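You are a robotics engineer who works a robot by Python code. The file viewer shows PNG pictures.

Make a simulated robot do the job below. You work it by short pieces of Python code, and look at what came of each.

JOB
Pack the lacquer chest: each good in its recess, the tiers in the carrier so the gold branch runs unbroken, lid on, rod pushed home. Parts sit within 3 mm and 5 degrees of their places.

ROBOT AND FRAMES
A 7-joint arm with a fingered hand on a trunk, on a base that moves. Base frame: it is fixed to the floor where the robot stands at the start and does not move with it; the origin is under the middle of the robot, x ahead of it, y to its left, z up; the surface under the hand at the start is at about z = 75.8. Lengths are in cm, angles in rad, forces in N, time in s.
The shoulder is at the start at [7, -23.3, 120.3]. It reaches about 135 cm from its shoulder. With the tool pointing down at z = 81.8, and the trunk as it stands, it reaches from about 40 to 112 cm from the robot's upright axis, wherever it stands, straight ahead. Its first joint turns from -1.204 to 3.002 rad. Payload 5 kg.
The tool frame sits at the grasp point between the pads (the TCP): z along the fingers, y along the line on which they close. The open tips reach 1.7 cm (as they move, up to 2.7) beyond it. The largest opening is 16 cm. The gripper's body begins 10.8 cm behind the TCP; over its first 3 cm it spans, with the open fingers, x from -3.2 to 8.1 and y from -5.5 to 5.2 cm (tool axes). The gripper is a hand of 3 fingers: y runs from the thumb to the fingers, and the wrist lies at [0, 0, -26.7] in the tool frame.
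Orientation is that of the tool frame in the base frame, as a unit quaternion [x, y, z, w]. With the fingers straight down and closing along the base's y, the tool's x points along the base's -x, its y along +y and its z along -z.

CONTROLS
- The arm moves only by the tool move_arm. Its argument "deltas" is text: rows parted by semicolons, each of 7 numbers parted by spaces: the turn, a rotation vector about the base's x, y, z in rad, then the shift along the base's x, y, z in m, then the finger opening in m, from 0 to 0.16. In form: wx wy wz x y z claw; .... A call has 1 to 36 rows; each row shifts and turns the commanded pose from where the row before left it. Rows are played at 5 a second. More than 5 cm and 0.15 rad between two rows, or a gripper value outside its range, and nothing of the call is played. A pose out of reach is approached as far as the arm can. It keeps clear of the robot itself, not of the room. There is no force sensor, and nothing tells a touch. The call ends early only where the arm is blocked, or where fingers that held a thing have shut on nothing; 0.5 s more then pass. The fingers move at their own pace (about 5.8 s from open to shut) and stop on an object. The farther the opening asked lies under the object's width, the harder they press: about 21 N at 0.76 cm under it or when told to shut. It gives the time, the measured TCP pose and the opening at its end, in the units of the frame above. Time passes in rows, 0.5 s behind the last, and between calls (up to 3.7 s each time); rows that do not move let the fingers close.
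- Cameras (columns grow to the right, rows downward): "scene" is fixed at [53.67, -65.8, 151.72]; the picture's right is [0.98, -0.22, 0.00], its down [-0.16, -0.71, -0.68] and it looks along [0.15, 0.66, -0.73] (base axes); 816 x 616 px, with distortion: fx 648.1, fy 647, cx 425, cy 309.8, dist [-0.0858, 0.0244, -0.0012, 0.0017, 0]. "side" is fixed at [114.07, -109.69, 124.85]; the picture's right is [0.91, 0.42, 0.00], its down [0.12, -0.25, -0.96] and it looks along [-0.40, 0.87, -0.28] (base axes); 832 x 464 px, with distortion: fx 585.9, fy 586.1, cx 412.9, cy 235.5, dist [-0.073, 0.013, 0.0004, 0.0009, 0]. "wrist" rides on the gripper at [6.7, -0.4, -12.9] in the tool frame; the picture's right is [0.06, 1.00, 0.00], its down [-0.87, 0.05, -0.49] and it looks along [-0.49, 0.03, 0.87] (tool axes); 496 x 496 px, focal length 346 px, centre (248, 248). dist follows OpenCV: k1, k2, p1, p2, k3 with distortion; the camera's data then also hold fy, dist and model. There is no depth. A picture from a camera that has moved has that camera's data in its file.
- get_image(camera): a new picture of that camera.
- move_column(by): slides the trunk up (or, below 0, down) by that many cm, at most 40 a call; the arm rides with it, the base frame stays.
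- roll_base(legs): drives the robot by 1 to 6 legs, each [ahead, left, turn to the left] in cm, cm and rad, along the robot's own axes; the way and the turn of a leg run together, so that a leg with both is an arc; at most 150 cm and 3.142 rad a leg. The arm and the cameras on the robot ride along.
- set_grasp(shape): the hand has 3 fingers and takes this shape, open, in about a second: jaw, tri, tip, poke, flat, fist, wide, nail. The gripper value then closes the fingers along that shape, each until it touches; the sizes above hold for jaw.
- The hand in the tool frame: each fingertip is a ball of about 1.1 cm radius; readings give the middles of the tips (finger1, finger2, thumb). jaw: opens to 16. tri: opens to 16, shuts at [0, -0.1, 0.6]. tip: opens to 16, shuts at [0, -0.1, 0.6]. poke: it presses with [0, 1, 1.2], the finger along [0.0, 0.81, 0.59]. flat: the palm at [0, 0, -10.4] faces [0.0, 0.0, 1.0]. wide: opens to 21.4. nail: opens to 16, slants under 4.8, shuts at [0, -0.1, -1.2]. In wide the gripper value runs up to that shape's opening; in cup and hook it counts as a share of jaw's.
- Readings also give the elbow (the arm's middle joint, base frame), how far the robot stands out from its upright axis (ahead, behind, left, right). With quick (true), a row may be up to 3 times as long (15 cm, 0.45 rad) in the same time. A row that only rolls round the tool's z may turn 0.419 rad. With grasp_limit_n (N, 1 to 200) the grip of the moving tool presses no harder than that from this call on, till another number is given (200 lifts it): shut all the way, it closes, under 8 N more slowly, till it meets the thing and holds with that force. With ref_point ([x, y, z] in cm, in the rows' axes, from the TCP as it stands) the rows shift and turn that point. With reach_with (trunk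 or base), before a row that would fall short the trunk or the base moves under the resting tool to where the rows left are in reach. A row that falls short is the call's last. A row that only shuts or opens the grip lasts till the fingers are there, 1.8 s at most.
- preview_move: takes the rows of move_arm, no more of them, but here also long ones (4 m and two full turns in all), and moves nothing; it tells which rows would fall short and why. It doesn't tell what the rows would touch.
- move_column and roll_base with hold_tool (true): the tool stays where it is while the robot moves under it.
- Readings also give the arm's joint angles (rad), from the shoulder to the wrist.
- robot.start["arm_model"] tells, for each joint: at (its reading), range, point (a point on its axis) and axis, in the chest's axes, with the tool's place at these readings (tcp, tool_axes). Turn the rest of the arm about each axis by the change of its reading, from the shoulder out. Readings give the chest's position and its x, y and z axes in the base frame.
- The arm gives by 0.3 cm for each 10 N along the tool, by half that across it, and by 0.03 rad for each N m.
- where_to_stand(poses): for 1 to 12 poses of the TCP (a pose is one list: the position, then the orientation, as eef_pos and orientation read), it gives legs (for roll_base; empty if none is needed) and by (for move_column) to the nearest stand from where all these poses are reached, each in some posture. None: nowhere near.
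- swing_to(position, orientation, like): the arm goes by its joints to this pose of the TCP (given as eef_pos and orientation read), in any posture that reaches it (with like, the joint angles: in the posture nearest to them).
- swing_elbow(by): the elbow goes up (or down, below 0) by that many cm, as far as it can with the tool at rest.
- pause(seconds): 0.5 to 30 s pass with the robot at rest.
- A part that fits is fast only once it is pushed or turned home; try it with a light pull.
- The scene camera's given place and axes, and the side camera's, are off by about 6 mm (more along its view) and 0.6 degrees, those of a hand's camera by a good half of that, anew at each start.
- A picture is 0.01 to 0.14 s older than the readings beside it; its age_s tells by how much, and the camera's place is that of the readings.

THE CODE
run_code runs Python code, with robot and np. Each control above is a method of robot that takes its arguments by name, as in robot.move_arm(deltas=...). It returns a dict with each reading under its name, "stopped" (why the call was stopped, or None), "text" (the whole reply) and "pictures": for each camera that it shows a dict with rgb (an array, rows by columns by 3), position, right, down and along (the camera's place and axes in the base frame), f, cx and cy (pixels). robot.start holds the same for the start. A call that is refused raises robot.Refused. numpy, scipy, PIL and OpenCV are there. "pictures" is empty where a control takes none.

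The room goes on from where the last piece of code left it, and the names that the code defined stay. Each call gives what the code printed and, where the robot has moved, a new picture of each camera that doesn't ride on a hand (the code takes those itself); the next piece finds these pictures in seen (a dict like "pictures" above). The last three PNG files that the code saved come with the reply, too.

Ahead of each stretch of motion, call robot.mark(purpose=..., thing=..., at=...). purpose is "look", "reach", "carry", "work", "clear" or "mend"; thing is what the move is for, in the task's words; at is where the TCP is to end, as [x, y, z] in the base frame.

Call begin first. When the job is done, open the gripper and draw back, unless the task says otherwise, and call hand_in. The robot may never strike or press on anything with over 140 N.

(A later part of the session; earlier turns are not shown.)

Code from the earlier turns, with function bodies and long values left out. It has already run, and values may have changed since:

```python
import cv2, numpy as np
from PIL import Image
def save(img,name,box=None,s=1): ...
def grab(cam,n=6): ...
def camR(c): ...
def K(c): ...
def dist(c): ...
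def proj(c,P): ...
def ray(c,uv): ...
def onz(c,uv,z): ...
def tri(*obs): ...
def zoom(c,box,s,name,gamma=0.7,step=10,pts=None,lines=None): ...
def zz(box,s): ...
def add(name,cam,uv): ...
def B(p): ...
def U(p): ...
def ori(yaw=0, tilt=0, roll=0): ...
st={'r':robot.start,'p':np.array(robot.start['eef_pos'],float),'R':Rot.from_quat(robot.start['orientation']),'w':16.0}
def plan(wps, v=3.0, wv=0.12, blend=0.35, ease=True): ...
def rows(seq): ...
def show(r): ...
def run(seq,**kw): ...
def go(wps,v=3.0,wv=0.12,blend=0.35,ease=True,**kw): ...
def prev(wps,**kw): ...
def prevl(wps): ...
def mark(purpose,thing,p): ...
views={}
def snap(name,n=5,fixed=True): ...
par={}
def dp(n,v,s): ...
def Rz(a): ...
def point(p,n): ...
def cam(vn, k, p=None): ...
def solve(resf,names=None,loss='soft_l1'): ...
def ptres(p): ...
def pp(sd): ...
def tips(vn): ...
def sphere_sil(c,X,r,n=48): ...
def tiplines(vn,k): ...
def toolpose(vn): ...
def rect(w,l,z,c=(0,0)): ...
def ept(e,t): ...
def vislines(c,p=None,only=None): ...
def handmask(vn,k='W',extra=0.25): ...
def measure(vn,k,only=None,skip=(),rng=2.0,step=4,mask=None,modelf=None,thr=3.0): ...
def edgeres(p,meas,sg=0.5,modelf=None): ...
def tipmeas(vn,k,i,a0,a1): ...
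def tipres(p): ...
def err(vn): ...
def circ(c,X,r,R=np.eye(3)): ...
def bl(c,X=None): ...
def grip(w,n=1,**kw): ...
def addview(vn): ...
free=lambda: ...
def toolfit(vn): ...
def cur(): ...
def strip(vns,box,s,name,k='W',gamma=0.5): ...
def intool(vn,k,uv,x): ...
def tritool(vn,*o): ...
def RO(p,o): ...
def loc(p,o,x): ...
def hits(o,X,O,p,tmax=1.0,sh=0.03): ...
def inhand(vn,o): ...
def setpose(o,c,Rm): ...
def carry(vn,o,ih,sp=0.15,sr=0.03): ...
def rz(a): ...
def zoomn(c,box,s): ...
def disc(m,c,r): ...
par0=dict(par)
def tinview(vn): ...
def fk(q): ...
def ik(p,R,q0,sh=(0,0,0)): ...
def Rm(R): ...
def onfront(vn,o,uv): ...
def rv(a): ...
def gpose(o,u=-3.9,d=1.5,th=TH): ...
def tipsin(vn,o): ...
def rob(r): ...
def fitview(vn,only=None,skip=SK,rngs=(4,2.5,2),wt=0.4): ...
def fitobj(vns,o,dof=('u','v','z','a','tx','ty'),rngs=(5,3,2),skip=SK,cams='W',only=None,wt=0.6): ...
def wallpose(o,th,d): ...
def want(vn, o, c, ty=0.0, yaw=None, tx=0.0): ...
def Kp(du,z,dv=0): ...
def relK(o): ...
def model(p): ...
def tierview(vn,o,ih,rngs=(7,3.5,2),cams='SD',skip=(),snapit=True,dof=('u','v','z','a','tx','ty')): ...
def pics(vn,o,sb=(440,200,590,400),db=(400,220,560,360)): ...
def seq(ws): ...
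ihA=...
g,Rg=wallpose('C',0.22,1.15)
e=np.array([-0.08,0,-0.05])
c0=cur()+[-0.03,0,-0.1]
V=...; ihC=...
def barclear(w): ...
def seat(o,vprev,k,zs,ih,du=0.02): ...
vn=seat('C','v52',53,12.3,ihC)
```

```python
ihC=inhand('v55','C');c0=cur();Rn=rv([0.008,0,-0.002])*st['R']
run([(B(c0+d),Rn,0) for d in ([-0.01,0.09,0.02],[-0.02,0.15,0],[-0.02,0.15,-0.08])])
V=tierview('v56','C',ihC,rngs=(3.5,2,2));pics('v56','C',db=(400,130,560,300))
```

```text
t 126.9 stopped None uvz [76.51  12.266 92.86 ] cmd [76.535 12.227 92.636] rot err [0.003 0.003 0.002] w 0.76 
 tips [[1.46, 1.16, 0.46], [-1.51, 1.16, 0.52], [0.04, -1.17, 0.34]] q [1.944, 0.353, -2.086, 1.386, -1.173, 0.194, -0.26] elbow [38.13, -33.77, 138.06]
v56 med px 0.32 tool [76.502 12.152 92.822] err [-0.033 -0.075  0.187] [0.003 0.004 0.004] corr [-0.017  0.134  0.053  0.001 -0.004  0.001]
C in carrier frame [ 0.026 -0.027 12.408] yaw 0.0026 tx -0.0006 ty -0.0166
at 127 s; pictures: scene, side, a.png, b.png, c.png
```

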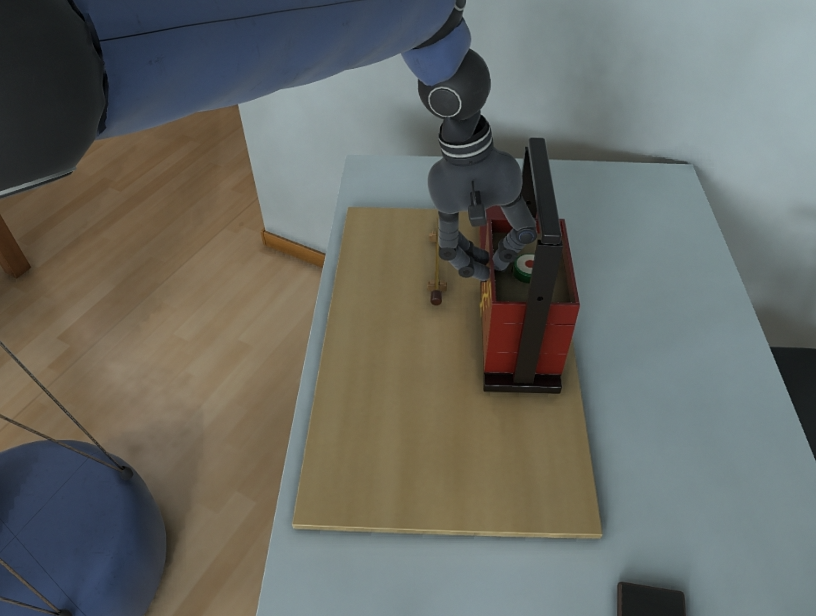

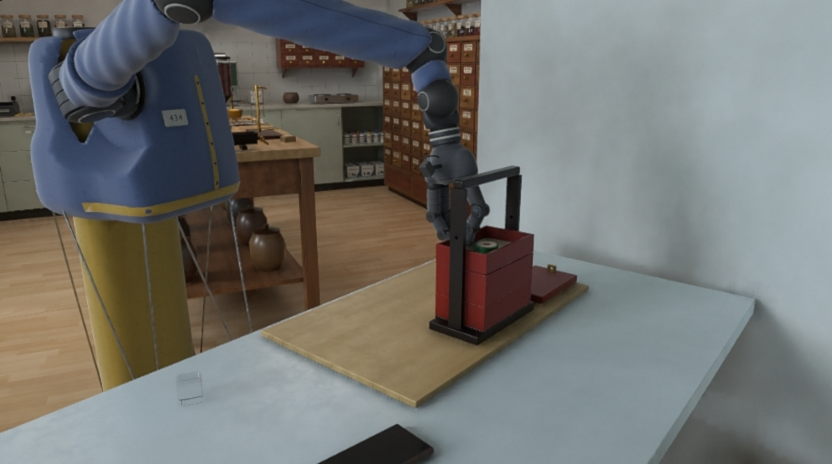

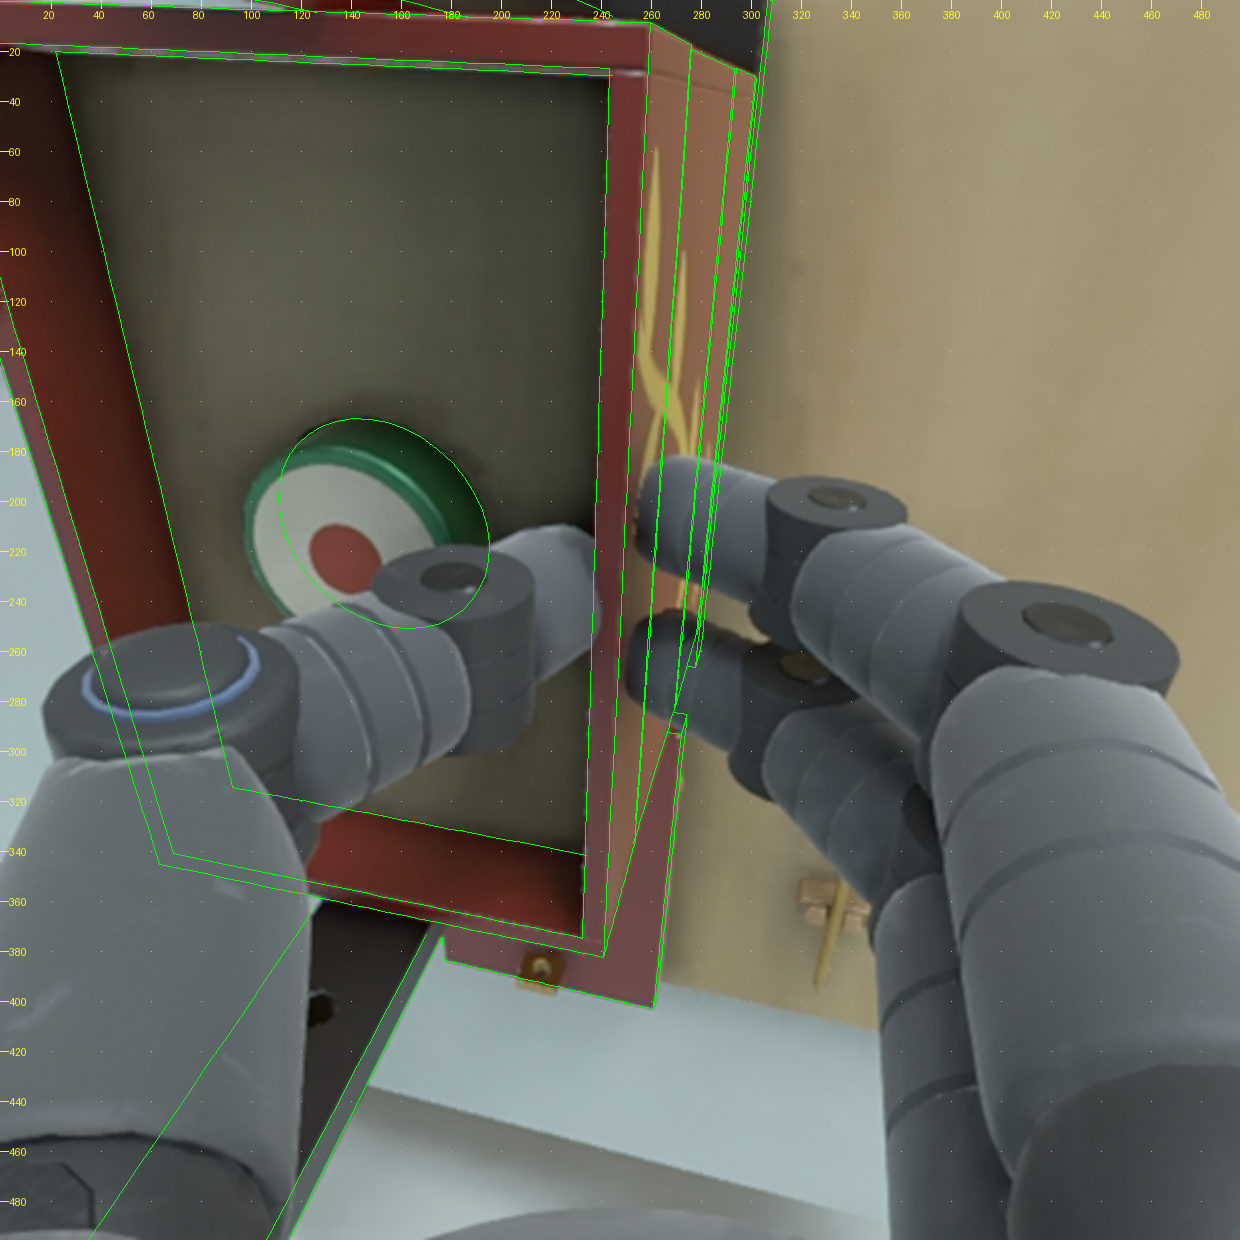

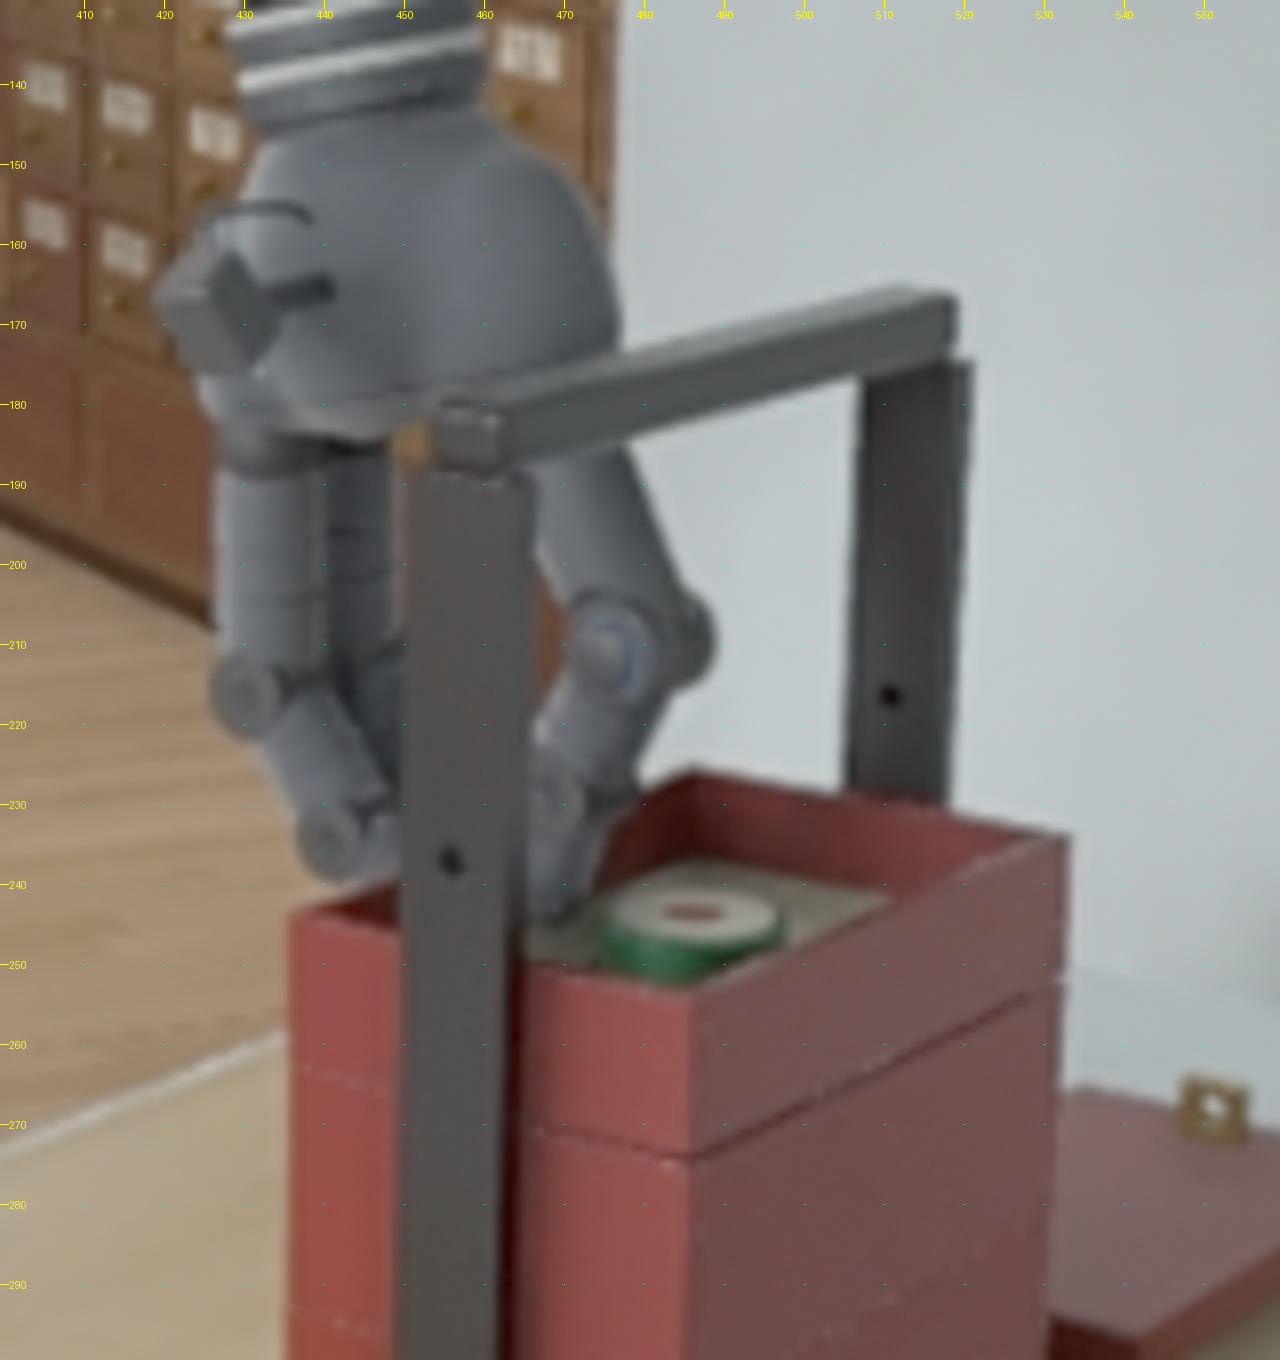

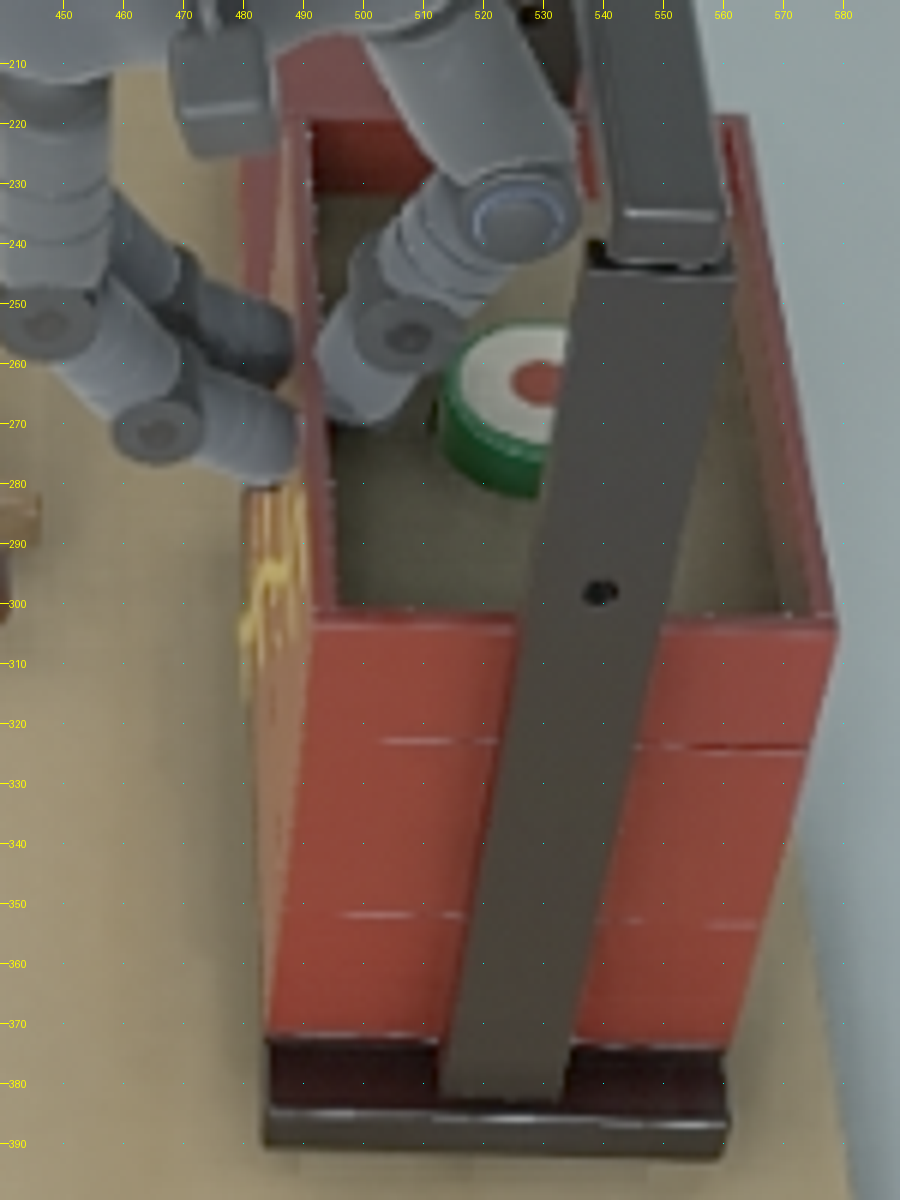

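```python
mark('clear','top tier (with the tin)',(72,14,97))
c0=cur()+[0,0,0.12]
run([(B(c0),st['R'],0),(B(c0),st['R'],1.7)])
V=tierview('v57','C',ihC,rngs=(3.5,2,2))
zoom(V['D'],(400,200,580,350),7,'b.png',gamma=0.6)
Image.fromarray(np.vstack([np.hstack([zoomn(views['v41']['W'],(150,368,200,418),10),zoomn(views['v41']['W'],(150,446,200,496),10)]),np.hstack([zoomn(views['v23']['W'],(140,445,190,495),10),zoomn(views['v23']['W'],(295,446,345,496),10)])])).save('a.png')
```

```text
t 128.3 stopped None uvz [76.636 12.298 92.76 ] cmd [76.535 12.227 92.756] rot err [0.002 0.001 0.002] w 1.67 
 tips [[1.51, 1.86, 0.65], [-1.51, 1.84, 0.55], [0.01, -1.89, 0.4]] q [1.944, 0.354, -2.086, 1.388, -1.173, 0.19, -0.258] elbow [38.27, -33.59, 138.35]
v57 med px 0.36 tool [76.568 12.209 92.781] err [ 0.033 -0.018  0.025] [0.003 0.003 0.004] corr [ 0.06   0.06  -0.089  0.    -0.003  0.001]
C in carrier frame [ 0.047 -0.021 12.348] yaw 0.0024 tx -0.0016 ty -0.0002
at 128 s; pictures: scene, side, b.png, a.png
```

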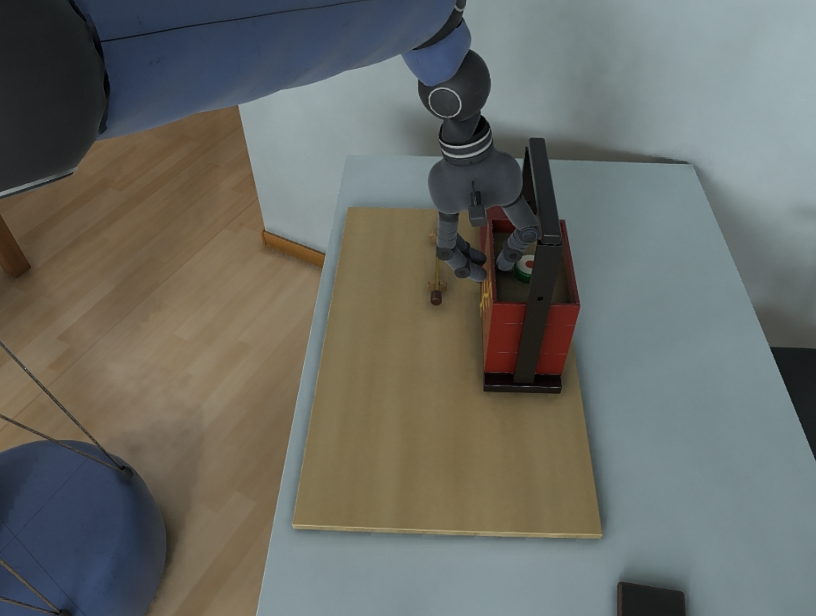

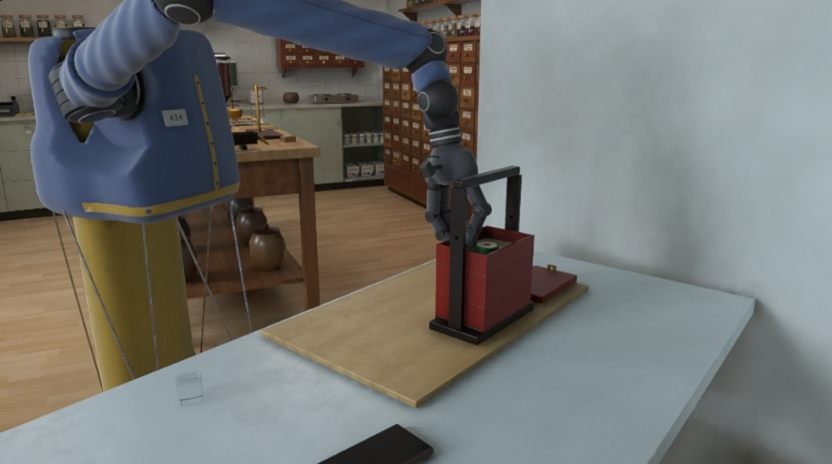

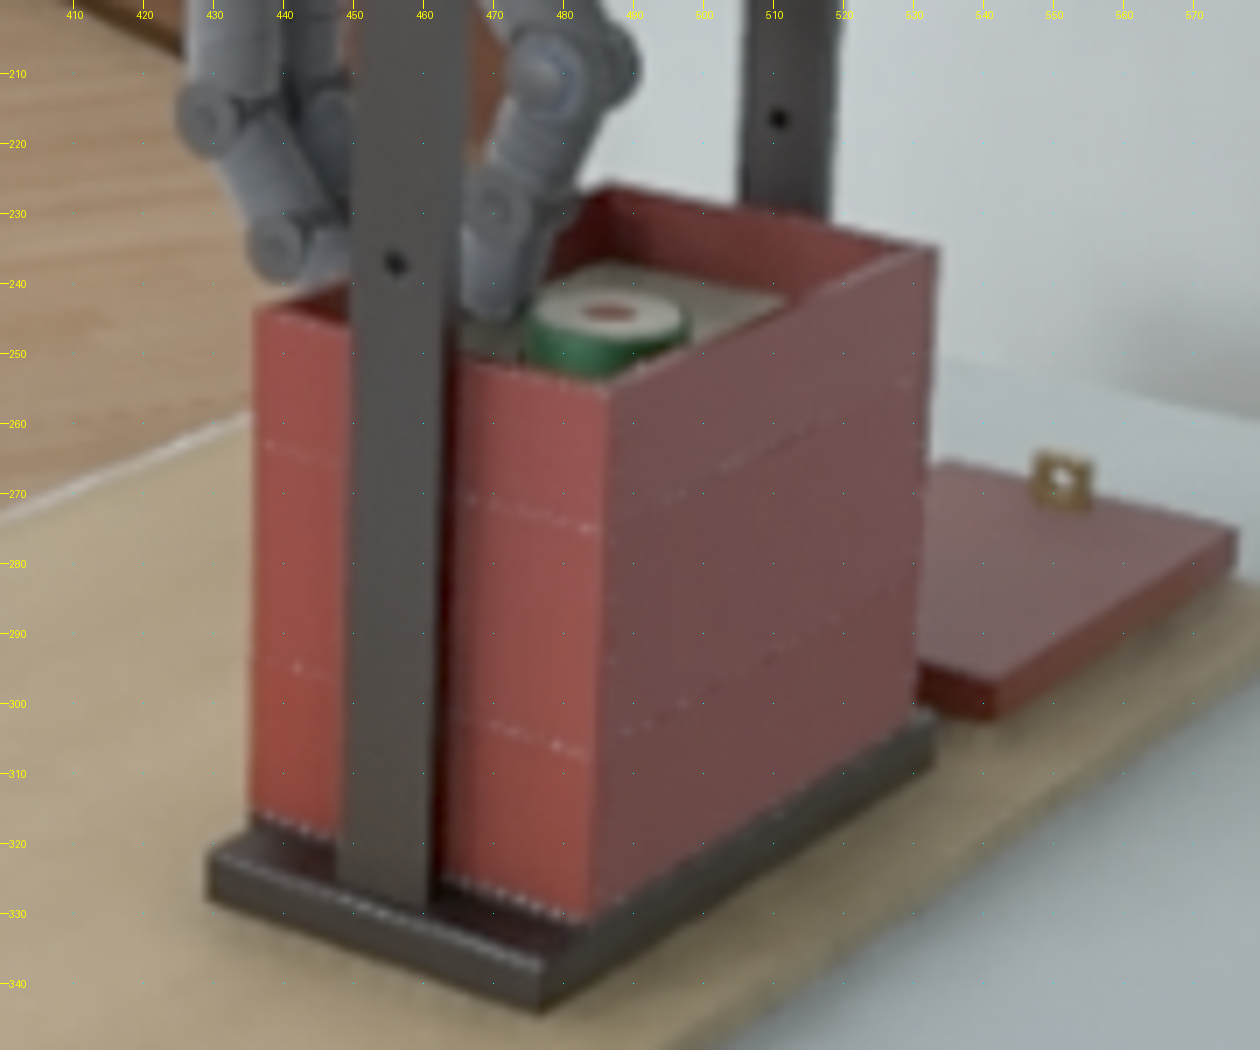

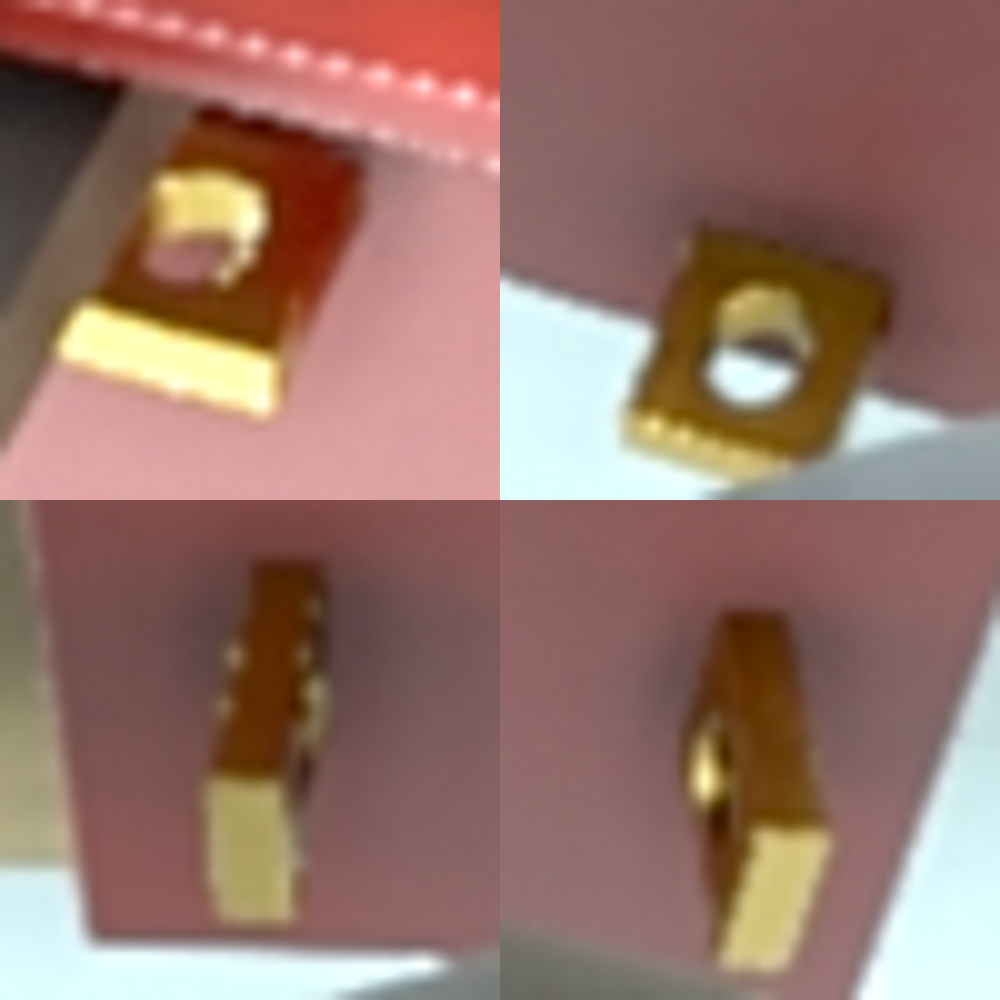

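```python
for n,v in dict(Ev=6.6,EW=2.0,ET=0.6,EH=2.0,Ez=1.1,Er=0.47).items(): dp(n,v,0.3)
model2=model
def model(p):
    E,O=model2(p);z0=p['foot']+p['Lh'];z1=z0+p['EH']
    for s_,n in((-1,'Le'),(1,'LE')):
        a=loc(p,'L',rect(p['EW'],p['ET'],z0,(0,s_*p['Ev'])));b=loc(p,'L',rect(p['EW'],p['ET'],z1,(0,s_*p['Ev'])))
        for i in range(4): E[f'{n}v{i}']=('seg',a[i],b[i]);E[f'{n}t{i}']=('seg',b[i],b[(i+1)%4]);E[f'{n}b{i}']=('seg',a[i],a[(i+1)%4])
        O.append(('L',[-p['EW']/2,s_*p['Ev']-p['ET']/2,z0],[p['EW']/2,s_*p['Ev']+p['ET']/2,z1]))
    return E,O
def old():
    p=dict(par)
    for o in 'ABC':
        for n in('u','v','z','a','tx','ty'): p[o+n]=par0[o+n]
    return p
now=dict(par);par.update(old())
for rng in(3,2,1.5):
    mm={(vn,'W'):measure(vn,'W',only=['Le','LE'],rng=rng,step=2,mask=np.zeros((496,496))) for vn in('v0','v1','v23','v28','v41','v27')}
    sd,s=solve(lambda p:rob(edgeres(p,mm,0.7)),['Ev','EW','ET','EH'],loss='linear');pp(sd)
zoom(views['v28']['W'],(60,255,360,435),5,'a.png',lines=vislines(cam('v28','W'),only='L'))
for o in 'ABC':
    for n in('u','v','z','a','tx','ty'): par[o+n]=now[o+n]
def onv(c,uv,o,v):
    R=RO(par,o);a=(c['position']-loc(par,o,[0,0,0]))@R;d=ray(c,uv)@R;return a+d*(v-a[1])/d[1]
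f=zz((150,368),10);g_=zz((100,446),10);c=cam('v41','W')
for q in[(150,215),(268,225),(218,170),(190,285)]: print(onv(c,f(*q),'L',-par['Ev']-par['ET']/2))
for q in[(708,350),(812,345),(765,285),(750,408)]: print(onv(c,g_(*q),'L',par['Ev']-par['ET']/2))
print('far hole',[onv(cam('v55','W'),q,'K',par['Pin']) for q in[(129,402.3),(135.3,401),(131,395.5),(127,409.3)]])
zoom(views['v0']['W'],(135,65,345,165),7,'b.png')
zoom(views['v55']['W'],(110,385,150,420),20,'c.png',gamma=0.5)
```

```text
Ev=6.375(0.007)  EW=1.978(0.019)  ET=0.505(0.014)  EH=1.908(0.011)
Ev=6.320(0.005)  EW=1.955(0.019)  ET=0.567(0.010)  EH=1.916(0.009)
Ev=6.315(0.005)  EW=1.937(0.019)  ET=0.580(0.009)  EH=1.917(0.009)
[ 0.367 -6.605  2.758]
[-0.505 -6.605  2.591]
[ 0.053 -6.605  2.246]
[-0.173 -6.605  3.229]
[0.467 6.025 2.844]
[-0.436  6.025  2.549]
[0.194 6.025 2.18 ]
[-0.106  6.025  3.195]
far hole [array([-0.05 ,  8.821, 18.725]), array([-0.324,  8.821, 18.571]), array([ 0.057,  8.821, 18.331]), array([-0.159,  8.821, 19.114])]
at 128 s; pictures: a.png, b.png, c.png
```

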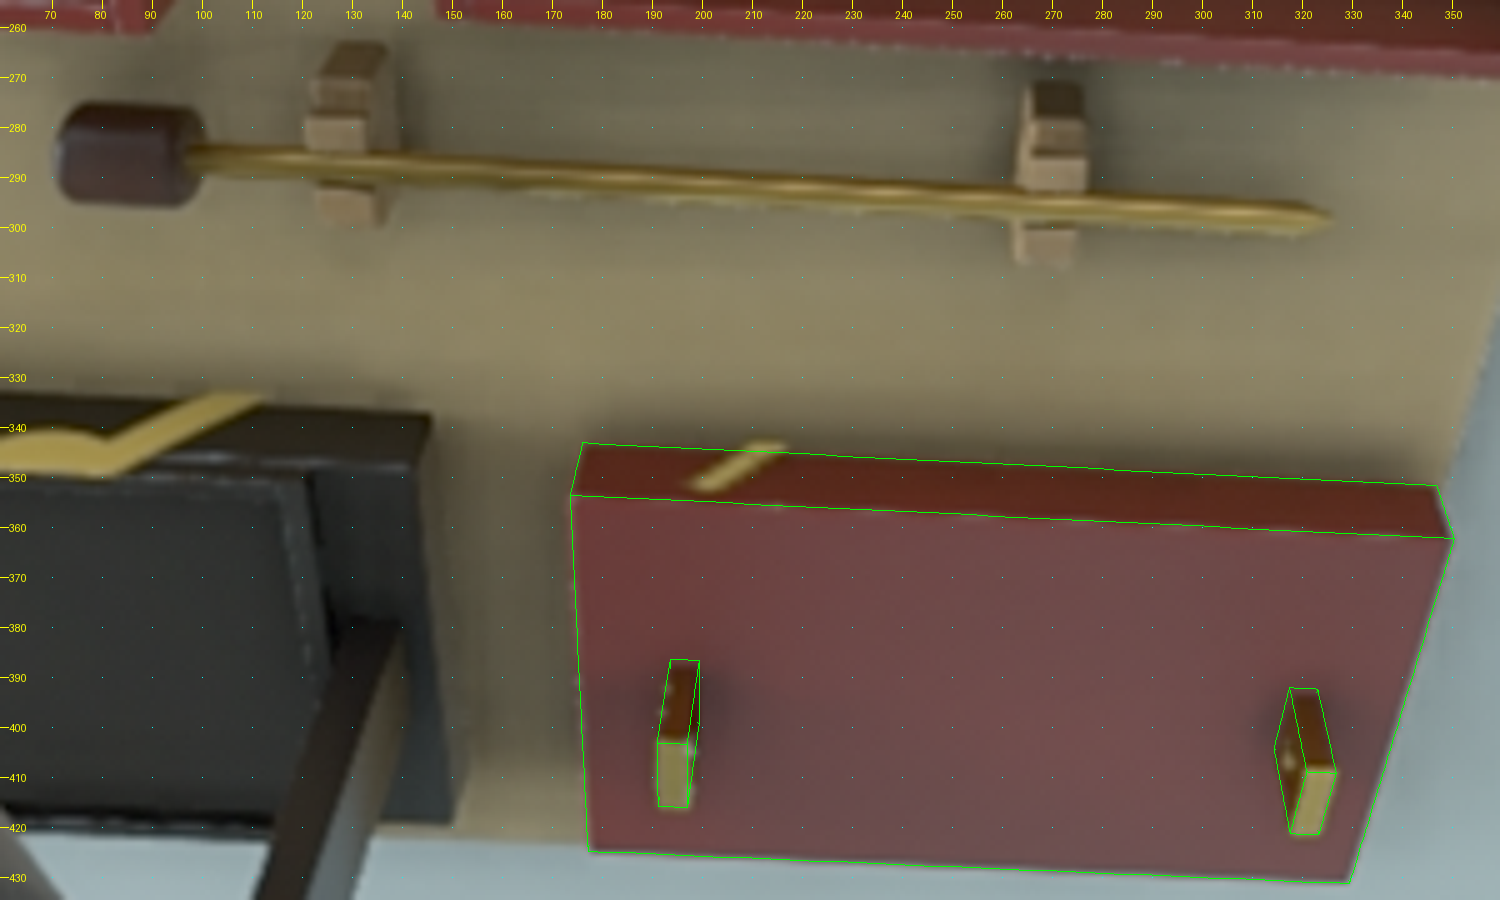

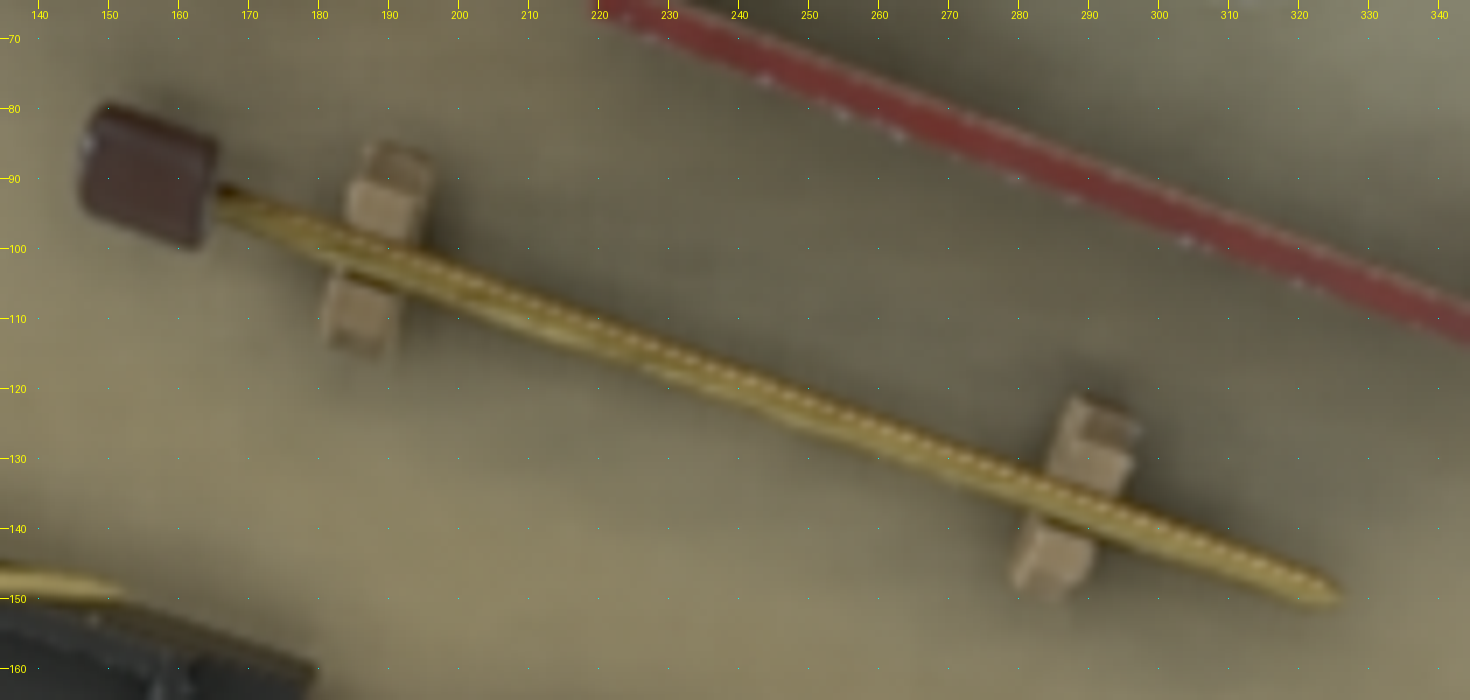

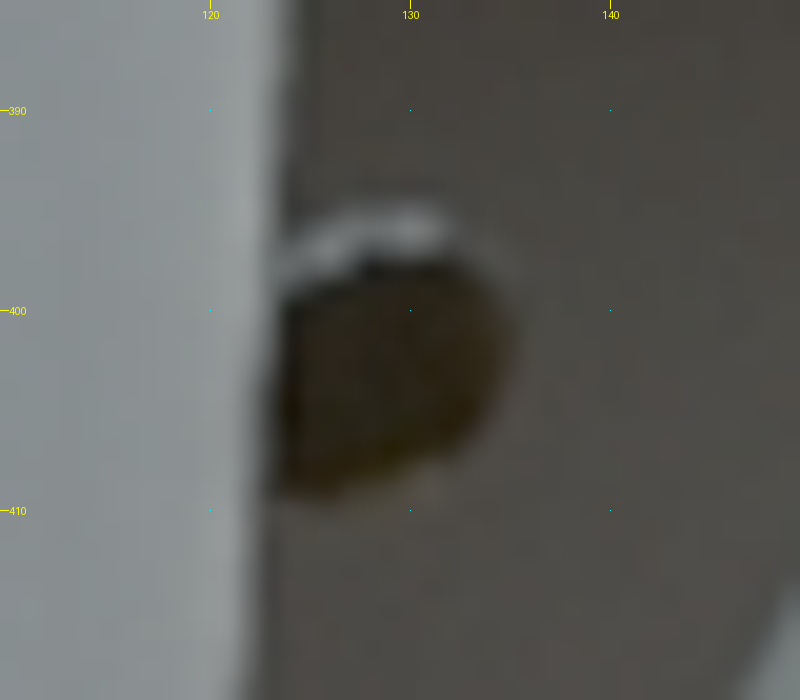

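```python
print(tipsin('v57','C'))
c0=cur()
run([(B(c0+d),st['R'],1.7) for d in ([-0.15,0,0.4],[-0.4,0,1.05],[-0.85,0,1.8],[-1.7,0,2.45],[-3.2,0.3,3.1],[-5,1.5,3.6])])
TL_=0.12
Rg=rz(par['La'])*ori(0,TL_);gL=loc(par,'L',[0,-0.03,par['foot']+par['Lh']+1.33])-Rm(Rg)@[0,0,0.68]
mark('reach','lid',gL)
w=[((70,24,96),rz(par['La'])*ori(0.7,0.17),8),((73,34,91.5),Rg,13),(gL+[-0.8,0,6.5],Rg,14.6),(gL+[-0.4,0,3],Rg,14.6)]
prev(w,v=2.5,wv=0.13,blend=0.5)
go(w,v=2.5,wv=0.13,blend=0.5)
V=snap('v58');addview('v58');m=fitview('v58');print(gL,tipsin('v58','L'))
zoom(V['W'],(0,0,496,496),2.5,'a.png',step=20,lines=vislines(cam('v58','W'),only='ABCKPL'))
```

```text
[[-6.969 -1.551 -1.694]
 [-6.916  1.466 -1.522]
 [-3.345 -0.144 -0.571]]
t 130.0 stopped None uvz [71.565 13.871 96.19 ] cmd [71.535 13.727 96.356] rot err [ 0.003 -0.     0.005] w 1.71 
 tips [[1.51, 1.87, 0.6], [-1.46, 1.97, 0.57], [-0.07, -2.1, 0.47]] q [1.998, 0.365, -2.053, 1.513, -1.211, 0.185, -0.159] elbow [36.86, -34.4, 141.21]
every row is in reach
fingertips at the last pose, as now bent (base frame): [[86.8, 15.2, 83.0], [89.7, 14.4, 83.4], [87.2, 10.9, 83.3]]
t 135.7 stopped None uvz [82.097 34.281 83.88 ] cmd [81.806 33.993 83.819] rot err [ 0.002 -0.001 -0.004] w 14.46 
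 tips [[1.48, 8.29, 0.65], [-1.53, 8.34, 0.67], [0.0, -8.54, 0.45]] q [1.669, -0.269, -2.421, 0.379, -1.178, 0.735, 1.066] elbow [40.74, 0.12, 122.93]
v58 n 390 med px 0.32 tool [81.98  34.193 83.816] err [ 0.174  0.2   -0.003] [ 0.001  0.    -0.002] corr [-0.065  0.084 -0.004 -0.002 -0.001 -0.001]
[82.206 33.993 80.819] [[-1.688  8.461  4.192]
 [ 1.303  8.506  4.531]
 [-0.27  -8.372  4.544]]
at 136 s; pictures: scene, side, a.png
```

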